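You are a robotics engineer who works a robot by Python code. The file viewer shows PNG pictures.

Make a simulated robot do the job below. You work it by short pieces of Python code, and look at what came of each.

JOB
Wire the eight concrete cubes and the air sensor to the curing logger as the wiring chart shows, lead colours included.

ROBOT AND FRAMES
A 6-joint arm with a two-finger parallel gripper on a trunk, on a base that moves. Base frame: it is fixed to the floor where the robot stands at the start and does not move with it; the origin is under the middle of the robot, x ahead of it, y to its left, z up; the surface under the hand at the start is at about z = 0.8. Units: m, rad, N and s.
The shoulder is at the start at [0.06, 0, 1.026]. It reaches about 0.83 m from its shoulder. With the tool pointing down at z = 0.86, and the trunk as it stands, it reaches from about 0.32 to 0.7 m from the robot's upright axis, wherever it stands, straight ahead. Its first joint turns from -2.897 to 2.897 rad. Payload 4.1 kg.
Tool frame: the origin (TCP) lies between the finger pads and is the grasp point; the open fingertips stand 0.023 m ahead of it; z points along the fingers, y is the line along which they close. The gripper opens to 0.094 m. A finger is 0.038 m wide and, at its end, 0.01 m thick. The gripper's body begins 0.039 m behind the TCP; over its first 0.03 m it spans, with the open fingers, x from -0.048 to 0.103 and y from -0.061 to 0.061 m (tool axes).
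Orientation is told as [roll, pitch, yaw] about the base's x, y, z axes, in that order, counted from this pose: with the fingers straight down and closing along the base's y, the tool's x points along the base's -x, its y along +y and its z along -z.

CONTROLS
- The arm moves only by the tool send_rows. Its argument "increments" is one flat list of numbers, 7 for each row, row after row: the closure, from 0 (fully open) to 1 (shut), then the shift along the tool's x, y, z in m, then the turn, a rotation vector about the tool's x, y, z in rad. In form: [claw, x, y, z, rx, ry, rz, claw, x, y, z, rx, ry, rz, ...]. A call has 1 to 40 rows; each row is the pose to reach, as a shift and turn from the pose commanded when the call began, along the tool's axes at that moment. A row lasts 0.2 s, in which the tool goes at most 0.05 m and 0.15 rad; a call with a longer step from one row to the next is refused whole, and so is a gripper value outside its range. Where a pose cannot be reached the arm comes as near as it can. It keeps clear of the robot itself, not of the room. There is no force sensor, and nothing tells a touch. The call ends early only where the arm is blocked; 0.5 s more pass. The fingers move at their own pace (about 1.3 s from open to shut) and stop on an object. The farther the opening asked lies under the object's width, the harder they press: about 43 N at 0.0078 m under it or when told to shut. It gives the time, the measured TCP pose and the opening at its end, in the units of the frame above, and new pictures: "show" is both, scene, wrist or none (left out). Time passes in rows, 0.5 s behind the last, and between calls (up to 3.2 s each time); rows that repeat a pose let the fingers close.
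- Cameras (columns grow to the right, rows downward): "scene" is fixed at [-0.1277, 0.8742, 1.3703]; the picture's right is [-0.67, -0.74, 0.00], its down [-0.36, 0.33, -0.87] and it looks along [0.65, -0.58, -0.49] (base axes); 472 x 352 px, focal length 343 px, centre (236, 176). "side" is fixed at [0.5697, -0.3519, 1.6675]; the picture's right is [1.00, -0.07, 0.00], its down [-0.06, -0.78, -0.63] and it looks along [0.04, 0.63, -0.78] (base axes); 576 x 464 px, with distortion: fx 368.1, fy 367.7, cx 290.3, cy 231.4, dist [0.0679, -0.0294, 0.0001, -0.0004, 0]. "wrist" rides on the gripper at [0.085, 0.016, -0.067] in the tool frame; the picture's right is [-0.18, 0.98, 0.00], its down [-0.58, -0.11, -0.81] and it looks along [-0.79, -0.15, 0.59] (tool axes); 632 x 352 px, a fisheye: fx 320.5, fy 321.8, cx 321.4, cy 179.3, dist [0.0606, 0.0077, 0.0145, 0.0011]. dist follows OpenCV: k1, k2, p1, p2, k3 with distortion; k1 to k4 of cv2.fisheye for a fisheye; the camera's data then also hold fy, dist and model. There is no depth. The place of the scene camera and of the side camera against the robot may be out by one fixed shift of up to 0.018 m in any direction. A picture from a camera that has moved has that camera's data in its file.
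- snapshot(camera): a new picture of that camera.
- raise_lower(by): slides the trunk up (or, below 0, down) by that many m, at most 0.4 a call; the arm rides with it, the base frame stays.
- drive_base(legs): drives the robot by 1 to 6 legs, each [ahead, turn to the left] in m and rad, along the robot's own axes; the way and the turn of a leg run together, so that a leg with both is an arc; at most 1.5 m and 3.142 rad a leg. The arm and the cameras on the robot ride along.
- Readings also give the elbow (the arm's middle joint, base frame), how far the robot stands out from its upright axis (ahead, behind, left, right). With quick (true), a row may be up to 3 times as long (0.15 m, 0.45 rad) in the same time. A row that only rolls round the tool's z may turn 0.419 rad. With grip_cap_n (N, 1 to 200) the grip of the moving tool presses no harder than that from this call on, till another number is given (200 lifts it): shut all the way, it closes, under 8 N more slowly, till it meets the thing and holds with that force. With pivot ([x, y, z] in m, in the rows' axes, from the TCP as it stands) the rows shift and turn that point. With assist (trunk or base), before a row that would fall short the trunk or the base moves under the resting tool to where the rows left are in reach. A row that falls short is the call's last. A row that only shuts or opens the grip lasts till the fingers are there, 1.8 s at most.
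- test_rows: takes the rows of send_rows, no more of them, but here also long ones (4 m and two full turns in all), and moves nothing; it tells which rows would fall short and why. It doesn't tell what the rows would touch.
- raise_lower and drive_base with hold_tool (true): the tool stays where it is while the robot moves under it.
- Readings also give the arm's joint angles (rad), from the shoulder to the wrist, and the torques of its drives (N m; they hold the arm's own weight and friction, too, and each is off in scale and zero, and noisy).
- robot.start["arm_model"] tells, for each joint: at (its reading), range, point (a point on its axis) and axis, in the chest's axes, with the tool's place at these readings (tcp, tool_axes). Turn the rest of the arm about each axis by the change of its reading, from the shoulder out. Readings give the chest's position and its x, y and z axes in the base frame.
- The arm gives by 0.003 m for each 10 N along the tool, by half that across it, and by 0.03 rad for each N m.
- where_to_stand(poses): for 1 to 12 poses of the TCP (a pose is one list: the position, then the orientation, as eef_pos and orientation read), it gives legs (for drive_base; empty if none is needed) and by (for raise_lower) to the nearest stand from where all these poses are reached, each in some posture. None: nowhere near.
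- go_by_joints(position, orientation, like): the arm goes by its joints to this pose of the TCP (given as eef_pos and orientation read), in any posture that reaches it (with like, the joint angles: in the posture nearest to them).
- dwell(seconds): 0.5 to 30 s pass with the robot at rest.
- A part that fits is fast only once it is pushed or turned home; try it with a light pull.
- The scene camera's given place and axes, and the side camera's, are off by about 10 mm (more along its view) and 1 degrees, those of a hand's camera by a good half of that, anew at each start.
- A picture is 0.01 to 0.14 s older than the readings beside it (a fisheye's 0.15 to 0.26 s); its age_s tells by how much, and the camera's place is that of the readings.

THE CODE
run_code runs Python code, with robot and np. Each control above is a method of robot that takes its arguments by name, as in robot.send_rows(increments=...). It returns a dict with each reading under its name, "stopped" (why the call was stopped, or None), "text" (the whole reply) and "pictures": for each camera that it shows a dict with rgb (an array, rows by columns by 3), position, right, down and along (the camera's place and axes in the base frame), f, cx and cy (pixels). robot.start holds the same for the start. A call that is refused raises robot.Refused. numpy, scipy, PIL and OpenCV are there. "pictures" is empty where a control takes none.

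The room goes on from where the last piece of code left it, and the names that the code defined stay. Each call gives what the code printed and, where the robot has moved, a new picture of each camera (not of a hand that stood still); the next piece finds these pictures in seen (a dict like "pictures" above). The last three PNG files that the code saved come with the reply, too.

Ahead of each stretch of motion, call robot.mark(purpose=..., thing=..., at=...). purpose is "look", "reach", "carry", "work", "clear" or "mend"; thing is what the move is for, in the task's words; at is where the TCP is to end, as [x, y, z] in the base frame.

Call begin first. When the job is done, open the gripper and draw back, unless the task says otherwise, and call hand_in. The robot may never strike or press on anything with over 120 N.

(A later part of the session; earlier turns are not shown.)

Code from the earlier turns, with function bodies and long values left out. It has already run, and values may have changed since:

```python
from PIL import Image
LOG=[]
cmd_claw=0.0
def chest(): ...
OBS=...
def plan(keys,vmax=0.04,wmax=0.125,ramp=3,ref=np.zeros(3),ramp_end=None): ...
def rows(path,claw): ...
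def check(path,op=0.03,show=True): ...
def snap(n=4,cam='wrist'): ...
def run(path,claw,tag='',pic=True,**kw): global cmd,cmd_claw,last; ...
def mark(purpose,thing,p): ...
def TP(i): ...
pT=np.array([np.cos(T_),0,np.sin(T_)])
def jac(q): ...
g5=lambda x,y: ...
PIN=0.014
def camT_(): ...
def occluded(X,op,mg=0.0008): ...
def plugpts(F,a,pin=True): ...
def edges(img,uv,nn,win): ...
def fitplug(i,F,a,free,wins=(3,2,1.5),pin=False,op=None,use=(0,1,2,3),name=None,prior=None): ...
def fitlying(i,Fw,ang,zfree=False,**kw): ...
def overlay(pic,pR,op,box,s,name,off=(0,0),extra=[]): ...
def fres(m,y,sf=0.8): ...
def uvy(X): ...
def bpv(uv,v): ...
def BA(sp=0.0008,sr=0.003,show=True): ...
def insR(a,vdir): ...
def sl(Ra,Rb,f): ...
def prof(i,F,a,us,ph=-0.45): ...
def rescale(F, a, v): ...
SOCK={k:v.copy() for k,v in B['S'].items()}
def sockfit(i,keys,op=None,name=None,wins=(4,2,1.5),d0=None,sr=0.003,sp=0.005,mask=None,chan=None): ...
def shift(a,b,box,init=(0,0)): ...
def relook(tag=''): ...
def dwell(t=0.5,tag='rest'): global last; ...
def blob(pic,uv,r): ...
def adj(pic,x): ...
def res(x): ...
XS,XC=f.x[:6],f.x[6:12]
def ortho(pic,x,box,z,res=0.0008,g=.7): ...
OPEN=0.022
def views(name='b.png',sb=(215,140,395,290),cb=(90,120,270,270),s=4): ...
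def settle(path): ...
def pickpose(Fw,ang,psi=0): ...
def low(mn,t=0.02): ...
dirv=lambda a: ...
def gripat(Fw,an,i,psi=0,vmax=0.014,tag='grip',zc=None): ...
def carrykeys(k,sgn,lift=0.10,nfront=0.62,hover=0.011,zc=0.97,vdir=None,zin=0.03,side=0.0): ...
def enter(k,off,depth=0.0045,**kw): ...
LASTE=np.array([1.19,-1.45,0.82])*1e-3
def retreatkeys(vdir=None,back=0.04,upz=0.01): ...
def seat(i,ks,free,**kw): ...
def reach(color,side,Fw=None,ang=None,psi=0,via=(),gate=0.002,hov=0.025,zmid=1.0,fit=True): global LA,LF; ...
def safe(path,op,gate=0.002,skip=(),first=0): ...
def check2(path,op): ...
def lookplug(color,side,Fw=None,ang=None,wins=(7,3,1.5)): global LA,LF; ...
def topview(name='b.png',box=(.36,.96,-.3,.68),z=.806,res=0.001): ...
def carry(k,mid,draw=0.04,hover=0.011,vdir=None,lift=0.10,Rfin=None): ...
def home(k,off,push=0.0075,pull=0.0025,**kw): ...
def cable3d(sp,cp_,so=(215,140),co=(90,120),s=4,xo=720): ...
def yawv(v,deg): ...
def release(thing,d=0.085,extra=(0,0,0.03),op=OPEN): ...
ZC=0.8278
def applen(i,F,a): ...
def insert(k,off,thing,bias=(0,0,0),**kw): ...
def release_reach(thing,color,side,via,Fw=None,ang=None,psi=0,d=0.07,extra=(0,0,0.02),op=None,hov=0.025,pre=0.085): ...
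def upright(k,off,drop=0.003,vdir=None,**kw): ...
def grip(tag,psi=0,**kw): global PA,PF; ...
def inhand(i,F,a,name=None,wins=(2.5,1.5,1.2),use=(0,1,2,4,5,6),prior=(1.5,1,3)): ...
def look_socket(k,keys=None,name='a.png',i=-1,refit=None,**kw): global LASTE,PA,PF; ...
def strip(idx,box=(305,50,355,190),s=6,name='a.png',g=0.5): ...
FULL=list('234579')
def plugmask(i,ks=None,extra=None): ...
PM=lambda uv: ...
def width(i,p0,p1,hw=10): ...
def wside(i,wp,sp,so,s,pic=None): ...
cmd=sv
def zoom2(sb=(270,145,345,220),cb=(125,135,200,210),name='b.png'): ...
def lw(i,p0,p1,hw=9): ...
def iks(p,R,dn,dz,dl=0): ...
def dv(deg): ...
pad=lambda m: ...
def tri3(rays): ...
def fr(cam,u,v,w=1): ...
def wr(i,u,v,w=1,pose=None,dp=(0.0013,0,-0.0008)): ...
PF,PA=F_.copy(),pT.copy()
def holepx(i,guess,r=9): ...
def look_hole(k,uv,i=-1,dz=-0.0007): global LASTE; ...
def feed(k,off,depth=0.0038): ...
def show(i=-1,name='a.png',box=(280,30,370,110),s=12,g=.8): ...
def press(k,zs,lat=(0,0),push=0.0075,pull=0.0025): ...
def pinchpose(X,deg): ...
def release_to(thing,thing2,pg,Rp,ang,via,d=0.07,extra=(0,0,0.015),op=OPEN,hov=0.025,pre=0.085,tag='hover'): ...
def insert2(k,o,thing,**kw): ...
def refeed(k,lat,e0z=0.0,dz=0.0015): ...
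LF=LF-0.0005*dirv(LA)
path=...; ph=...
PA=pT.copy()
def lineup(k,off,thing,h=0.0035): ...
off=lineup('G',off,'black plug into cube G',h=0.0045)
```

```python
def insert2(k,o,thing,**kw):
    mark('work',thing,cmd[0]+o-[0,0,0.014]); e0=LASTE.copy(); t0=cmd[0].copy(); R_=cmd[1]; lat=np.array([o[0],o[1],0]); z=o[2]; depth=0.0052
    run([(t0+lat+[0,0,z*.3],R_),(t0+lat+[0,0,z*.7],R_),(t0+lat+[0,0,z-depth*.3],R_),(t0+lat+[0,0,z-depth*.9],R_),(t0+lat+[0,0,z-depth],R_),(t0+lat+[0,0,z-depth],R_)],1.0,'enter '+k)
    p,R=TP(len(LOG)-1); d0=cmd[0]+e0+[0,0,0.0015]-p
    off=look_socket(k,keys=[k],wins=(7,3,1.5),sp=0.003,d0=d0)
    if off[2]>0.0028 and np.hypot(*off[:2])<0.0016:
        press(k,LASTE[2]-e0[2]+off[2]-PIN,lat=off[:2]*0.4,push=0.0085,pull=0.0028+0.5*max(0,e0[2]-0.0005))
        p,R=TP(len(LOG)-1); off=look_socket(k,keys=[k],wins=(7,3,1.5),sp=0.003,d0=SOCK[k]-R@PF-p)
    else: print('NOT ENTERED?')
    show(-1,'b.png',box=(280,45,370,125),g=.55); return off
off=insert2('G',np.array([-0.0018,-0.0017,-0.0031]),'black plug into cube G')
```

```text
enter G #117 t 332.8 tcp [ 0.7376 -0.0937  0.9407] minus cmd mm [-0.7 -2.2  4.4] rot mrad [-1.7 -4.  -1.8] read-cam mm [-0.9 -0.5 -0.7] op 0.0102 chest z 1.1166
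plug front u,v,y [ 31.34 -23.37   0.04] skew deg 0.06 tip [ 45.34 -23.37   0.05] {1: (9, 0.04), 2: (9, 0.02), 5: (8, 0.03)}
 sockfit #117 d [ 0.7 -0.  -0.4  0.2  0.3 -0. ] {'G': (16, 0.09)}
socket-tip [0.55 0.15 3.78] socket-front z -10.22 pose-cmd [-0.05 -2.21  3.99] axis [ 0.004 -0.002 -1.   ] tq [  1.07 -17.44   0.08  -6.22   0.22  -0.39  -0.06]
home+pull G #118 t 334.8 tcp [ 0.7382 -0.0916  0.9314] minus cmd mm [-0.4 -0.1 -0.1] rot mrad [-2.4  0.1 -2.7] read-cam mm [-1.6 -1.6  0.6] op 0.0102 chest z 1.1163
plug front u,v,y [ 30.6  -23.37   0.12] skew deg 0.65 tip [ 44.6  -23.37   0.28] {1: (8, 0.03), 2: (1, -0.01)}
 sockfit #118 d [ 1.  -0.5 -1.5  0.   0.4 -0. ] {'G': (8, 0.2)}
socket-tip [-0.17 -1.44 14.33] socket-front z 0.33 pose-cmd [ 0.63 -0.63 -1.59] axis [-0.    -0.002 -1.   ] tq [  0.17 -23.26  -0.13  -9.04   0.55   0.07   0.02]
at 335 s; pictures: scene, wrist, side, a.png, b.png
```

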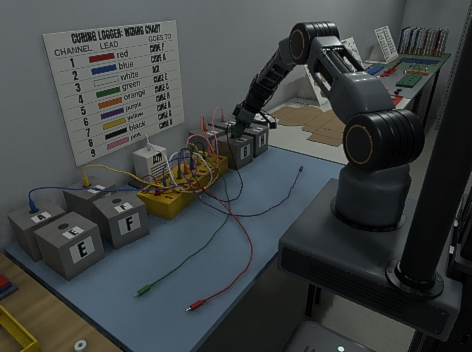

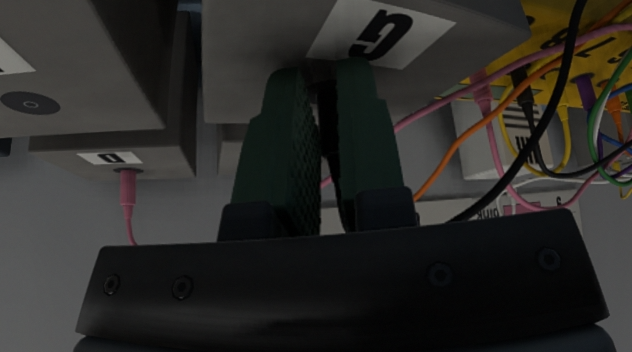

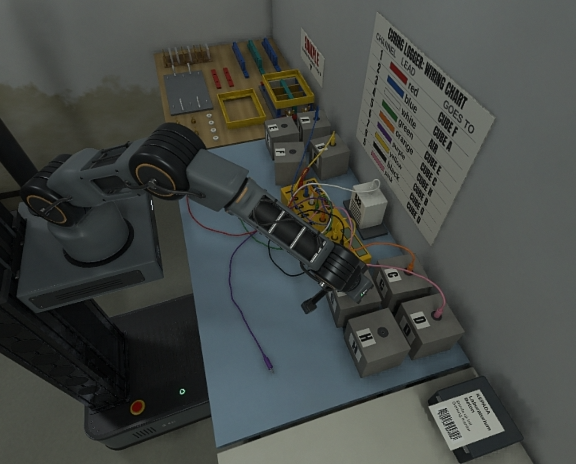

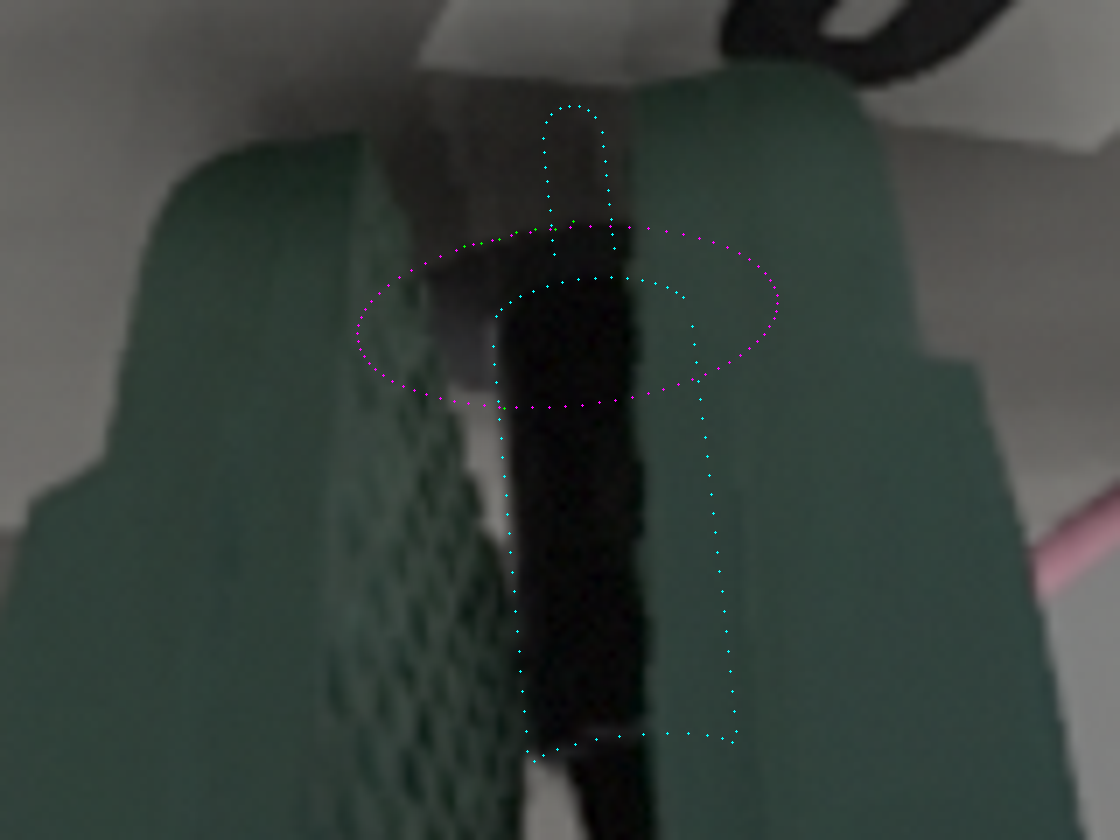

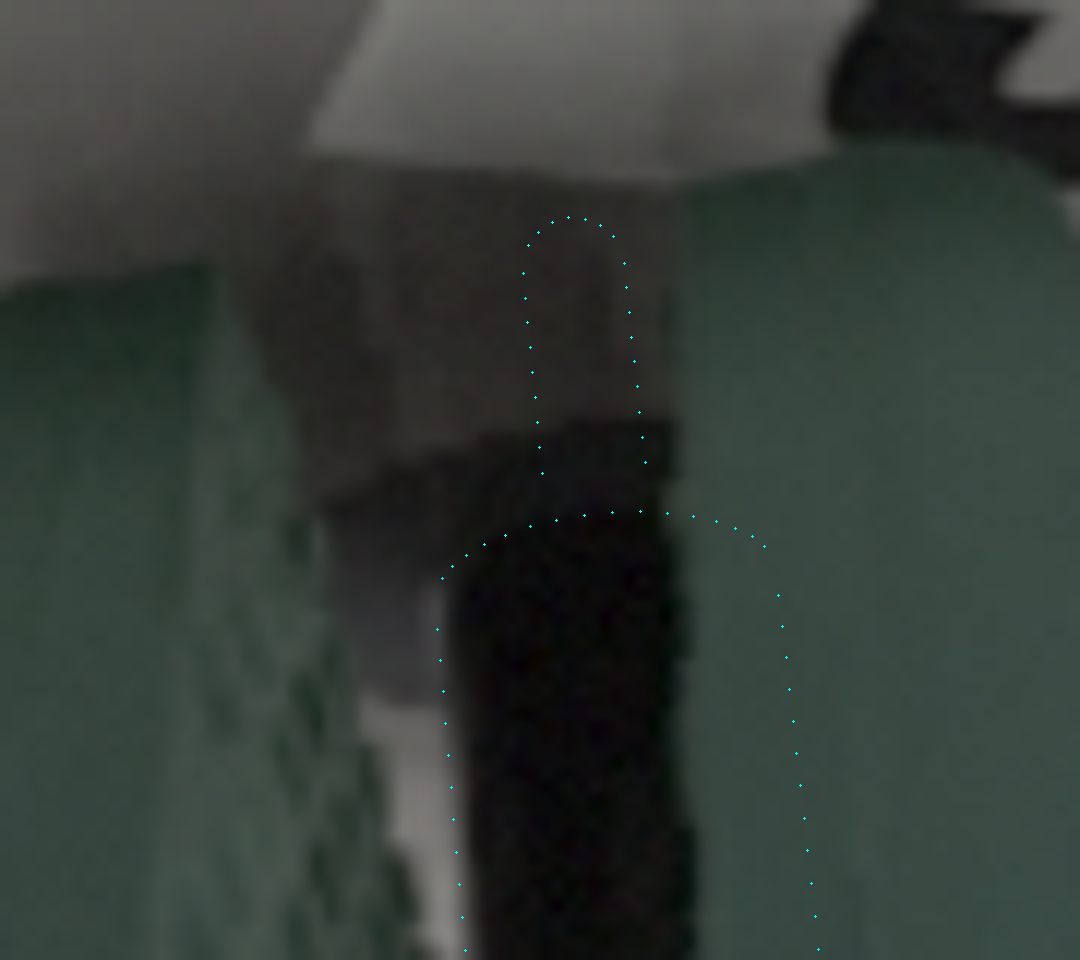

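```python
FULL.append('G')
Fw=(.5145,-.1755); an=np.radians(-79); pg,Rp=pickpose(Fw,an)
release_to('black plug in cube G','purple lead, free plug',pg,Rp,an,via=[((.615,-.125,1.015),.36),((.535,-.135,.98),.78)],extra=(0,0,0.01),tag='hover purple R')
OBS['pG']=(SOCK['G'][0],SOCK['G'][1],.0057,.0057,.899+.035,0)
lookplug('purple','R',Fw,an,wins=(7,3,1.5)); a,b=views(sb=(200,160,450,380),cb=(110,100,310,320),s=4)
```

```text
22 {}
24 rows; ik err 0.0000 max dq [0.02 0.12 0.07 0.27 0.14 0.18] q5 min 0.52 q end [ 0.6   0.95  2.11 -2.31  1.04 -0.07] {'fing-G': 0.0019}
hover purple R #119 t 341.1 tcp [ 0.5056 -0.1439  0.8569] minus cmd mm [-2.8  0.2  2.3] rot mrad [-3.2 -2.8 -3.4] read-cam mm [ 0.3 -1.6  0.1] op 0.0213 chest z 1.1166
plug [ 0.5133 -0.1748  0.806 ] -77.5 [[ 31.6 -51.   -1.7]] {0: (22, 0.05), 1: (22, -0.06), 2: (15, -0.06)}
at 341 s; pictures: scene, wrist, side, a.png, b.png
```

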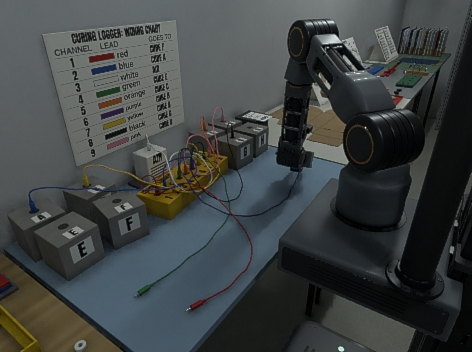

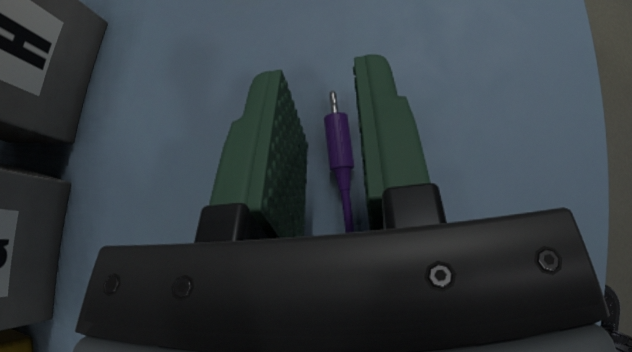

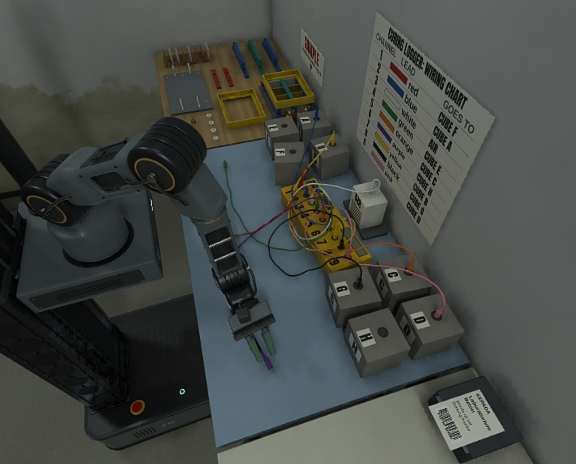

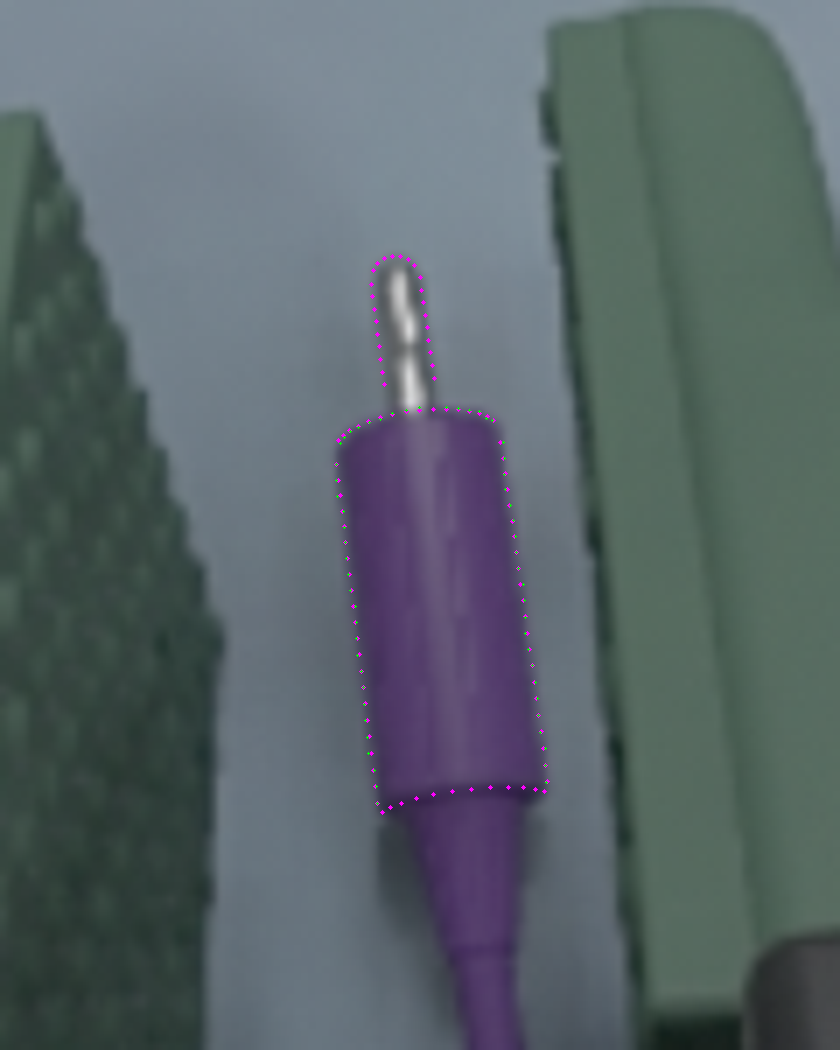

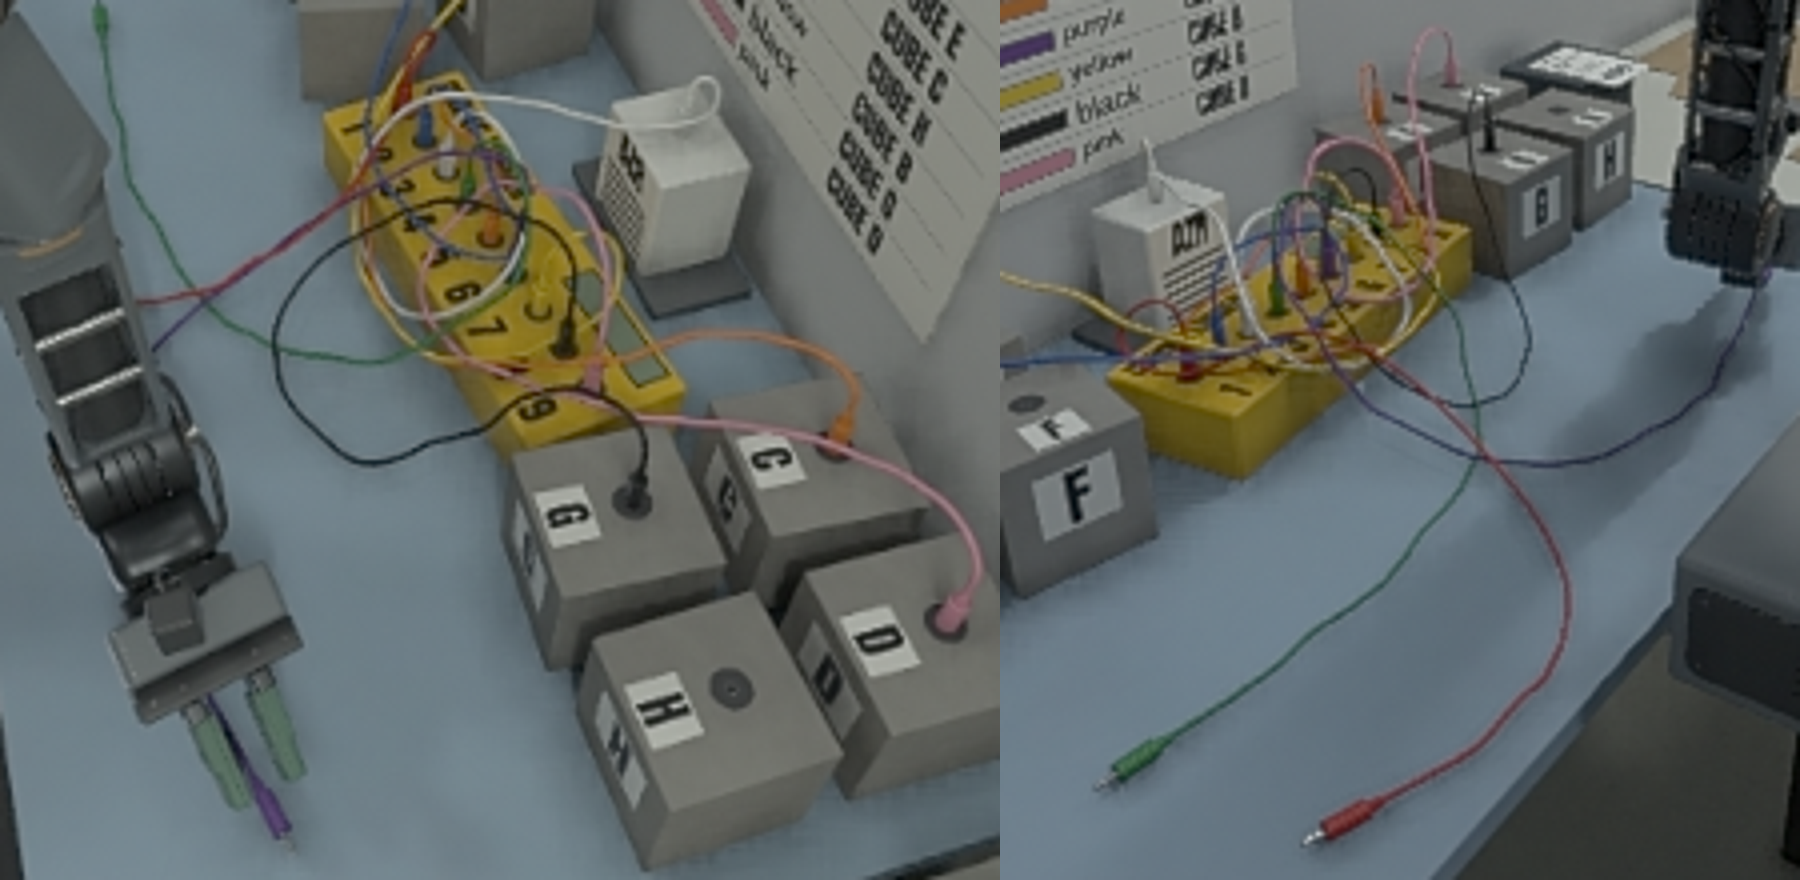

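```python
LF=LF-0.0012*dirv(LA); grip('grip purple R',zc=ZC-0.0008)
path,ph=carry('H',[((.585,-.195,.945),.5),((.675,-.203,.945),.9),((.742,-.2055,.926),1)],draw=0.012,hover=0.008,vdir=-dv(0),lift=0.10)
path=settle(path); safe(path,0.011,first=1); check(path,0.011)
mark('carry','purple lead, plug to cube H',ph-[0,0,.022]); run(path,1.0,'hover H'); off=look_socket('H',keys=['H'],wins=(9,3,1.5),sp=0.003,d0=(0.001,-0.001,0)); a,b=views(sb=(200,160,450,380),cb=(110,100,310,320),s=4)
```

```text
grip purple R #120 t 342.8 tcp [ 0.5079 -0.1417  0.8296] minus cmd mm [-1.   0.8  2.6] rot mrad [-3.9 -2.8 -0.4] read-cam mm [-0.8 -1.6 -0.5] op 0.0096 chest z 1.1166
tq [  0.84 -14.82  -0.2   -1.97  -0.01   0.74  -0.02] before [  0.66 -15.7   -0.07  -2.16  -0.11   0.92   0.02]
v -23.1
plug front u,v,y [ 33.31 -23.11   0.22] skew deg 0.54 tip [ 47.31 -23.11   0.36] {1: (11, 0.04), 2: (9, 0.13), 5: (9, 0.03), 6: (6, -0.3)}
[[0.52, -0.192, 0.814], [0.517, -0.195, 0.887], [0.531, -0.193, 0.924], [0.572, -0.195, 0.944], [0.605, -0.196, 0.944], [0.636, -0.2, 0.944], [0.69, -0.204, 0.943], [0.752, -0.206, 0.919], [0.764, -0.207, 0.907]]
25 {}
26 rows; ik err 0.0000 max dq [0.02 0.13 0.11 0.25 0.11 0.16] q5 min 0.49 q end [ 0.74  1.11  0.9   0.42  0.81 -0.96] {'fing-H': 0.0246, 'fing-table': 0.0098, 'body-table': 0.0197}
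hover H #121 t 348.1 tcp [ 0.7398 -0.208   0.9568] minus cmd mm [-0.8 -1.4  2.6] rot mrad [-4.3 -1.7 -1.5] read-cam mm [-1.2 -1.2 -0.3] op 0.0102 chest z 1.1166
plug front u,v,y [ 33.53 -23.11  -0.1 ] skew deg -0.05 tip [ 47.53 -23.11  -0.11] {1: (10, 0.21), 2: (9, 0.09), 4: (1, -0.56), 5: (9, 0.03), 6: (7, -0.71)}
 sockfit #121 d [ 0.9 -1.2 -0.3 -1.4 -0.1 -0. ] {'H': (72, 0.08)}
socket-tip [ -0.18   3.   -10.14] socket-front z -24.14 pose-cmd [ 0.09 -2.59  2.32] axis [ 0.002 -0.006 -1.   ] tq [  0.63 -21.79  -0.08  -7.81   0.39  -0.48  -0.06]
at 348 s; pictures: scene, wrist, side, a.png, b.png
```

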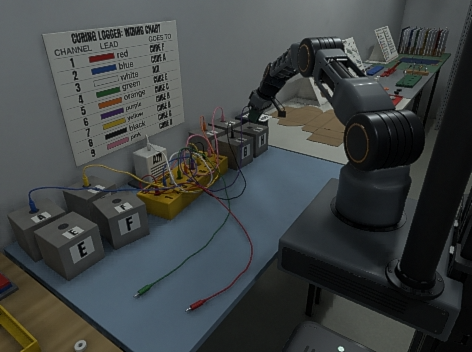

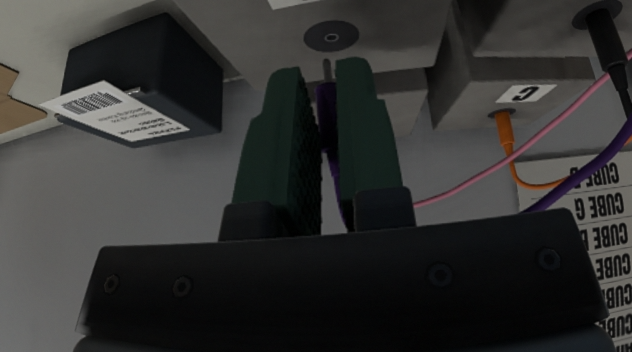

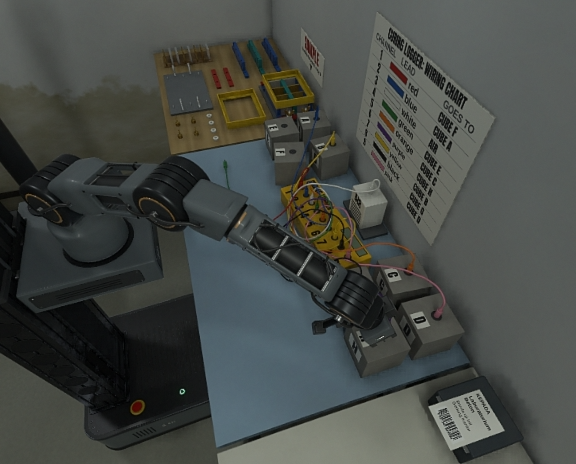

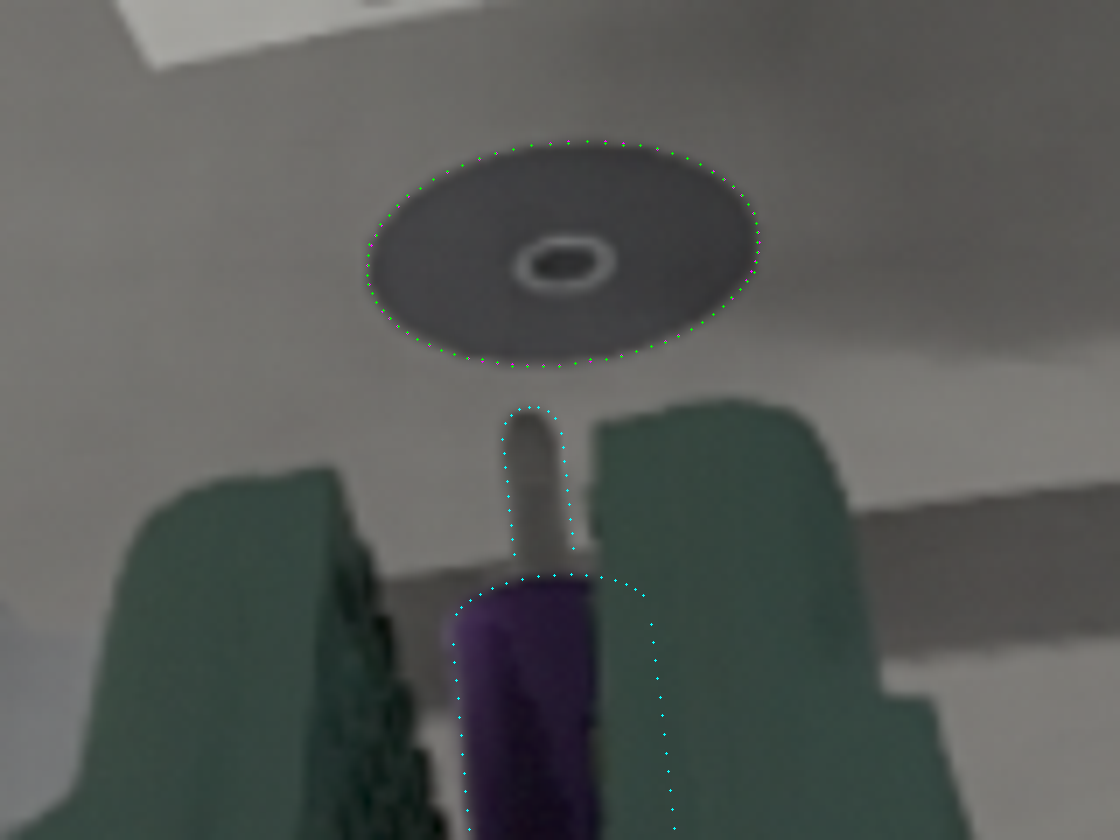

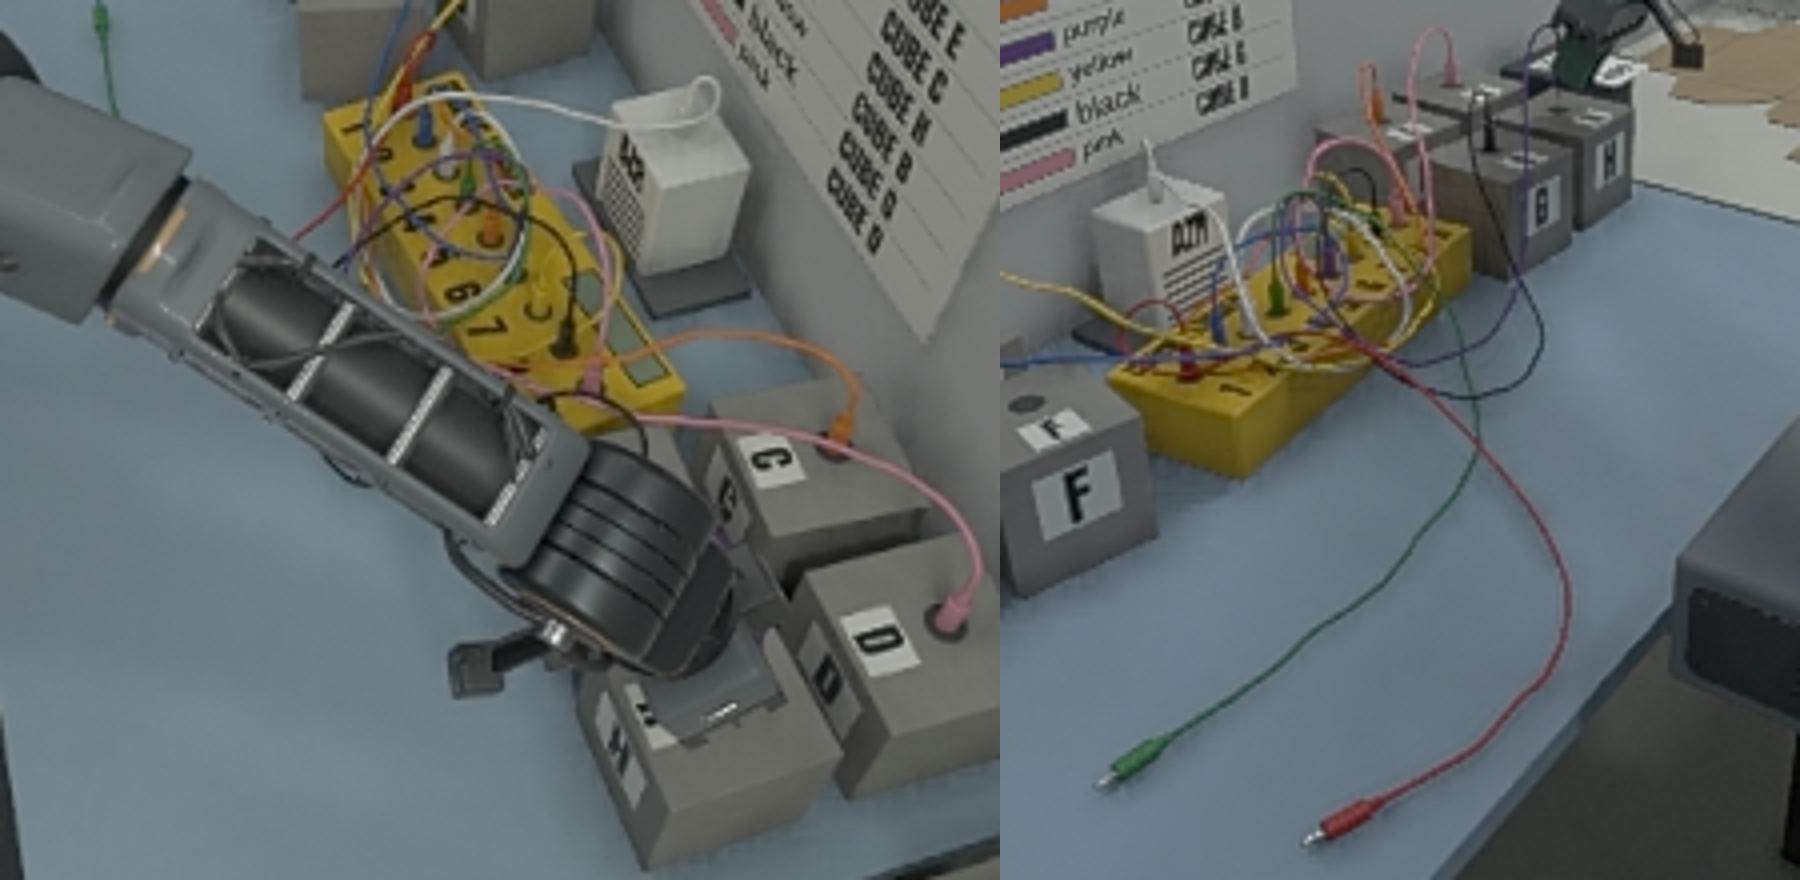

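```python
PA=pT.copy()
off=lineup('H',off*[1,.9,1],'purple plug into cube H',h=0.0035)
if np.hypot(*off[:2])<0.0022 and -0.006<off[2]<-0.001: off=insert2('H',off*[.9,.9,1],'purple plug into cube H')
```

```text
lineup H #122 t 349.1 tcp [ 0.7392 -0.2061  0.9507] minus cmd mm [-1.2 -2.2  3.1] rot mrad [-5.2 -0.1 -2.4] read-cam mm [-0.8 -0.4 -0.9] op 0.0102 chest z 1.1166
plug front u,v,y [ 33.63 -23.11  -0.04] skew deg -0.6 tip [ 47.63 -23.11  -0.18] {1: (11, 0.06), 2: (9, 0.05), 4: (2, -0.56), 5: (7, 0.03), 6: (6, -0.48)}
 sockfit #122 d [ 0.6 -0.1 -0.8 -0.5 -0.3 -0. ] {'H': (48, 0.11)}
socket-tip [ 0.81  0.05 -3.45] socket-front z -17.45 pose-cmd [-0.65 -2.32  2.31] axis [ 0.    -0.006 -1.   ] tq [  0.55 -21.34  -0.05  -8.07   0.35  -0.43   0.  ]
enter H #123 t 350.3 tcp [ 0.7397 -0.2049  0.9438] minus cmd mm [-1.5 -1.1  4.9] rot mrad [-5.9 -3.3  1.9] read-cam mm [-0.1 -2.3 -0.8] op 0.0102 chest z 1.1166
plug front u,v,y [ 33.63 -23.11  -0.03] skew deg -0.67 tip [ 47.63 -23.11  -0.19] {1: (12, -0.04), 2: (9, 0.03), 4: (2, 0.44), 5: (8, 0.2)}
 sockfit #123 d [ 0.8 -1.3 -0.3 -0.2 -0.1 -0. ] {'H': (28, 0.14)}
socket-tip [ 0.01 -0.05  2.91] socket-front z -11.09 pose-cmd [-0.73 -2.35  4.53] axis [ 0.003 -0.006 -1.   ] tq [  0.15 -19.5   -0.2   -7.07   0.12  -0.64   0.04]
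home+pull H #124 t 352.3 tcp [ 0.7397 -0.2043  0.9336] minus cmd mm [-1.5 -0.5 -0.2] rot mrad [-4.3  1.6 -1.3] read-cam mm [ 0.1 -0.9 -0.3] op 0.0102 chest z 1.1163
plug front u,v,y [ 33.15 -23.11   0.48] skew deg 4.39 tip [ 47.11 -23.11   1.56] {1: (9, 0.01), 2: (3, 0.06)}
 sockfit #124 d [ 0.3 -1.3 -0.5  0.1  0.2 -0. ] {'H': (8, 0.06)}
socket-tip [ 0.72 -0.57 13.4 ] socket-front z -0.60 pose-cmd [-1.19 -1.82 -0.68] axis [-0.002 -0.004 -1.   ] tq [ -1.05 -23.78  -0.13  -9.76   0.81  -0.37  -0.01]
at 352 s; pictures: scene, wrist, side, a.png, b.png
```

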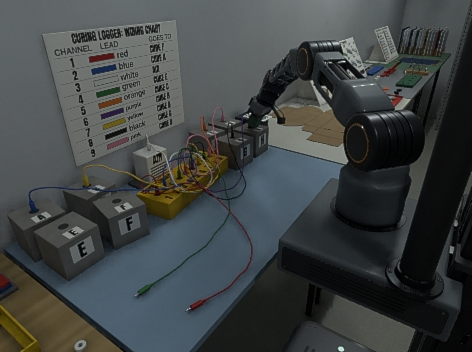

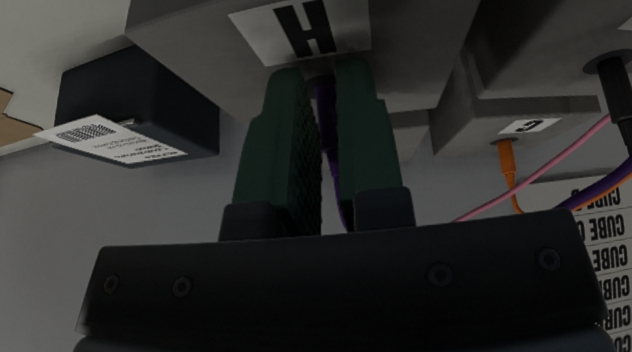

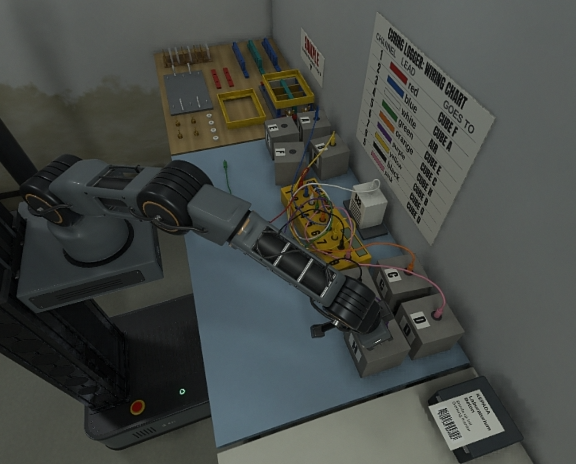

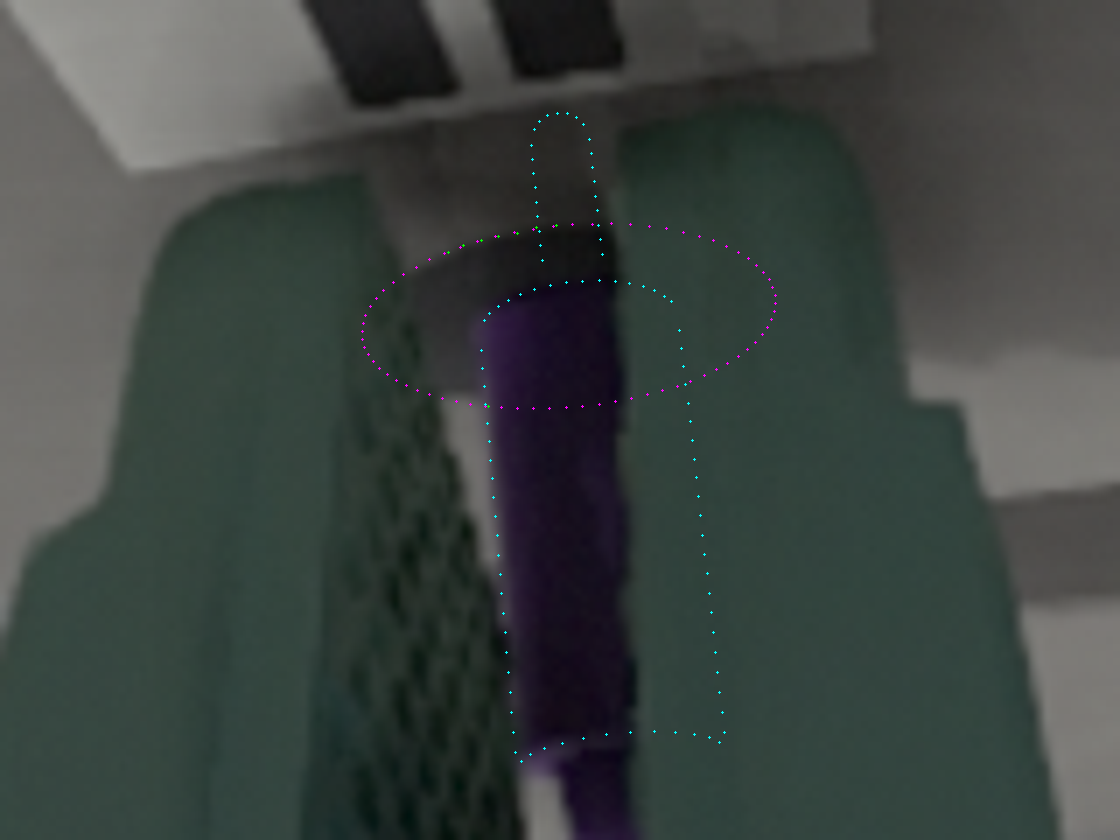

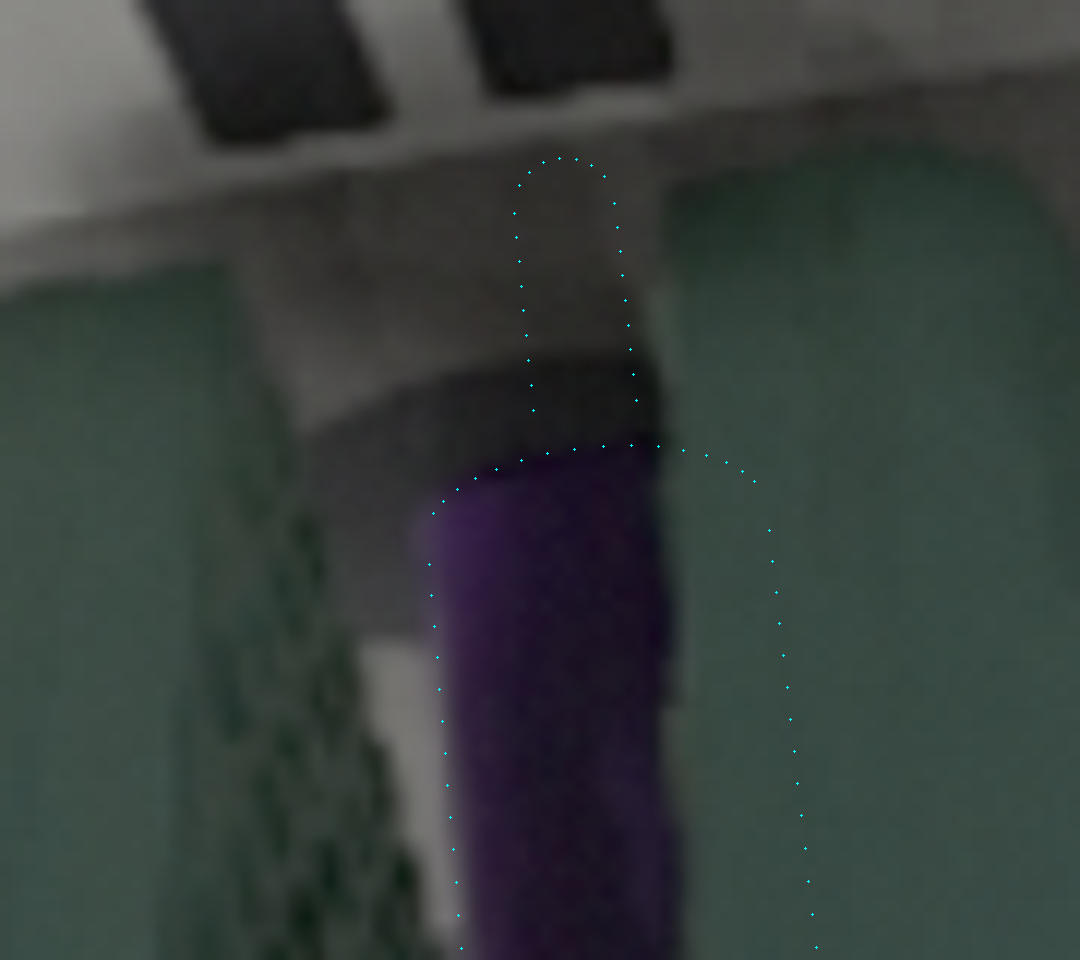

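```python
FULL.append('H'); cmd[0]=cmd[0]+[0,0,0.0015]
b=snap(8,'scene'); Image.fromarray(ortho(b,XC,(.36,.72,.2,.62),.806,0.0005)).save('b.png')
Fw=(.4395,.5275); an=np.radians(69)
for psi in (0,8,14):
    pg,Rp=pickpose(Fw,an,np.radians(psi)); zt=cmd[1][:,2]
    keys=[(cmd[0]-0.07*zt,cmd[1]),(np.array([.62,-.05,1.05]),sl(cmd[1],Rp,.2)),(np.array([.56,.25,1.05]),sl(cmd[1],Rp,.55)),(np.array([.47,.45,.99]),sl(cmd[1],Rp,.88)),(pg+[0,0,.07],Rp),(pg,Rp)]
    path=plan(keys,vmax=0.045,wmax=0.14); t=robot.test_rows(increments=rows(path,cmd_claw))['text']; print(psi,len(path),t,'wrist',(pg-0.177*Rp[:,2]).round(3)); check(path,OPEN)
print(chest()[0])
```

```text
0 26 would fall short: row 21, 22 (row 21: joint 3 at its end (1 is at the shoulder); short by 0.01 m and 0.035 rad; another posture of the arm reaches the last pose; with assist the robot looks for a place from which the rows are in reach) wrist [0.372 0.35  0.91 ]
26 rows; ik err 0.0011 max dq [0.12 0.19 0.17 0.31 0.18 0.13] q5 min 0.73 q end [-0.7   1.04  2.37  2.7   1.34 -0.13] {'fing-H': 0.0157, 'fing-table': 0.0017, 'body-table': 0.0113}
8 26 every row is in reach wrist [0.394 0.344 0.91 ]
26 rows; ik err 0.0000 max dq [0.11 0.18 0.17 0.29 0.15 0.13] q5 min 0.76 q end [-0.62  1.03  2.34  2.49  1.27 -0.15] {'fing-H': 0.0156, 'fing-table': 0.0017, 'body-table': 0.0113}
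14 25 every row is in reach wrist [0.411 0.34  0.91 ]
25 rows; ik err 0.0000 max dq [0.1  0.19 0.18 0.29 0.13 0.14] q5 min 0.76 q end [-0.57  1.02  2.3   2.34  1.22 -0.15] {'fing-H': 0.016, 'fing-table': 0.0017, 'body-table': 0.0113}
[0.13600814 0.1957107  1.1163    ]
at 352 s; pictures: scene, wrist, side, b.png
```

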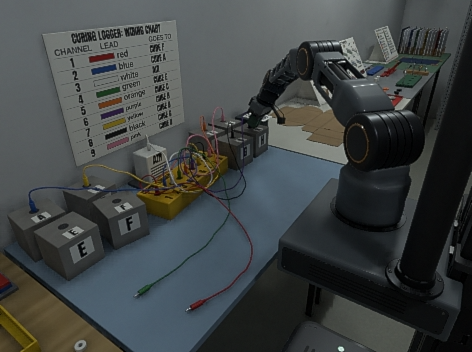

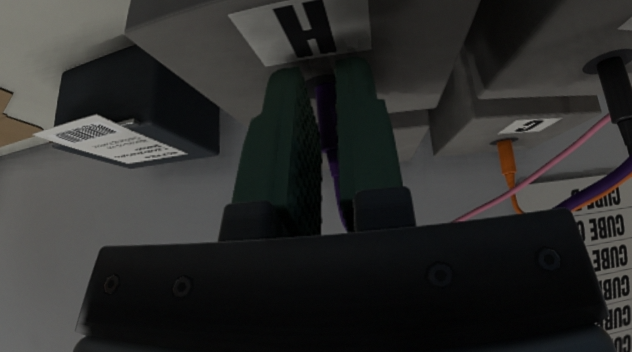

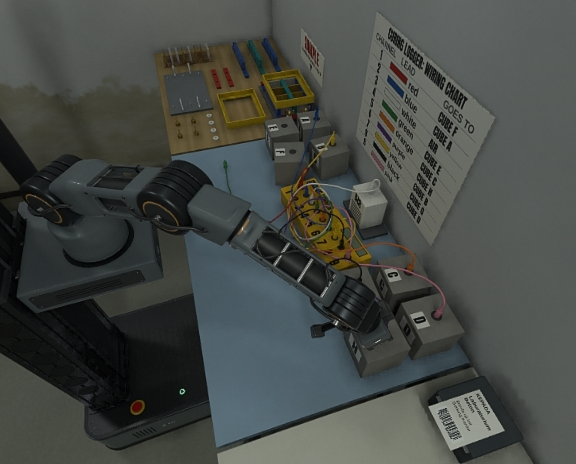

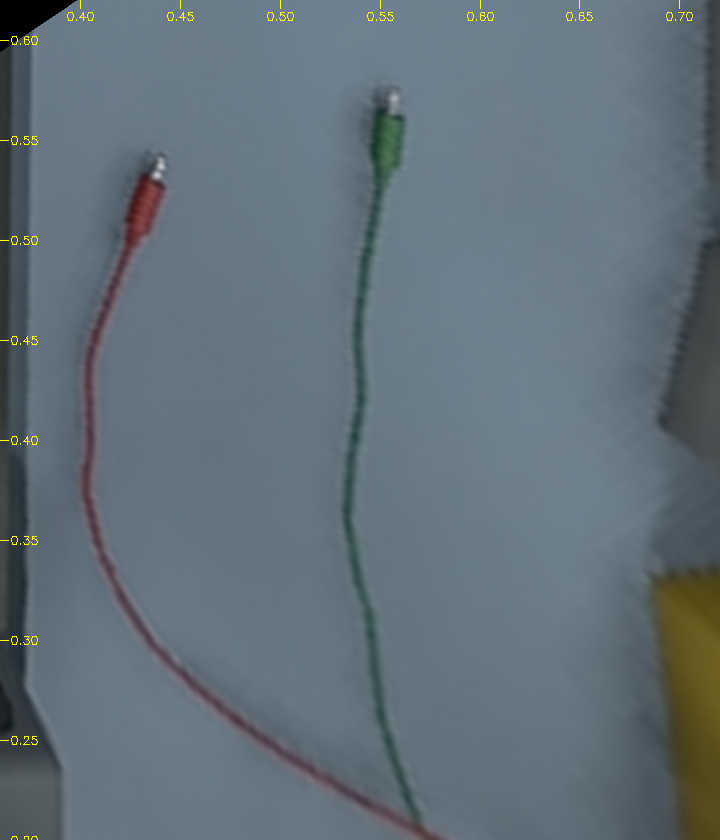

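```python
Fw=(.4365,.5295); an=np.radians(70); PSI=np.radians(12); pg,Rp=pickpose(Fw,an,PSI)
release_to('purple plug in cube H','red lead, free plug',pg,Rp,an+PSI,via=[((.62,-.05,1.05),.2),((.565,.25,1.05),.55),((.475,.45,.99),.86)],extra=(0,0,0.015),pre=0.075,tag='hover red L')
OBS['pH']=(SOCK['H'][0],SOCK['H'][1],.0057,.0057,.899+.035,0)
lookplug('red','L',Fw,an,wins=(7,3,1.5)); a,b=views(sb=(130,110,450,380),cb=(100,100,340,370),s=3)
```

```text
28 {}
30 rows; ik err 0.0000 max dq [0.09 0.14 0.17 0.27 0.12 0.15] q5 min 0.76 q end [-0.59  0.93  2.37  2.37  1.21 -0.12] {'fing-H': 0.0057}
hover red L #125 t 359.6 tcp [0.4289 0.4969 0.8526] minus cmd mm [ 1.1 -1.9 -2. ] rot mrad [-4.3 -0.4 -0.7] read-cam mm [-0.   0.8 -0.1] op 0.0218 chest z 1.1166
plug [0.436  0.5284 0.806 ] 70.4 [[ 32.3 -46.5   2.6]] {0: (20, -0.06), 1: (22, 0.03), 2: (14, 0.03)}
at 360 s; pictures: scene, wrist, side, a.png, b.png
```

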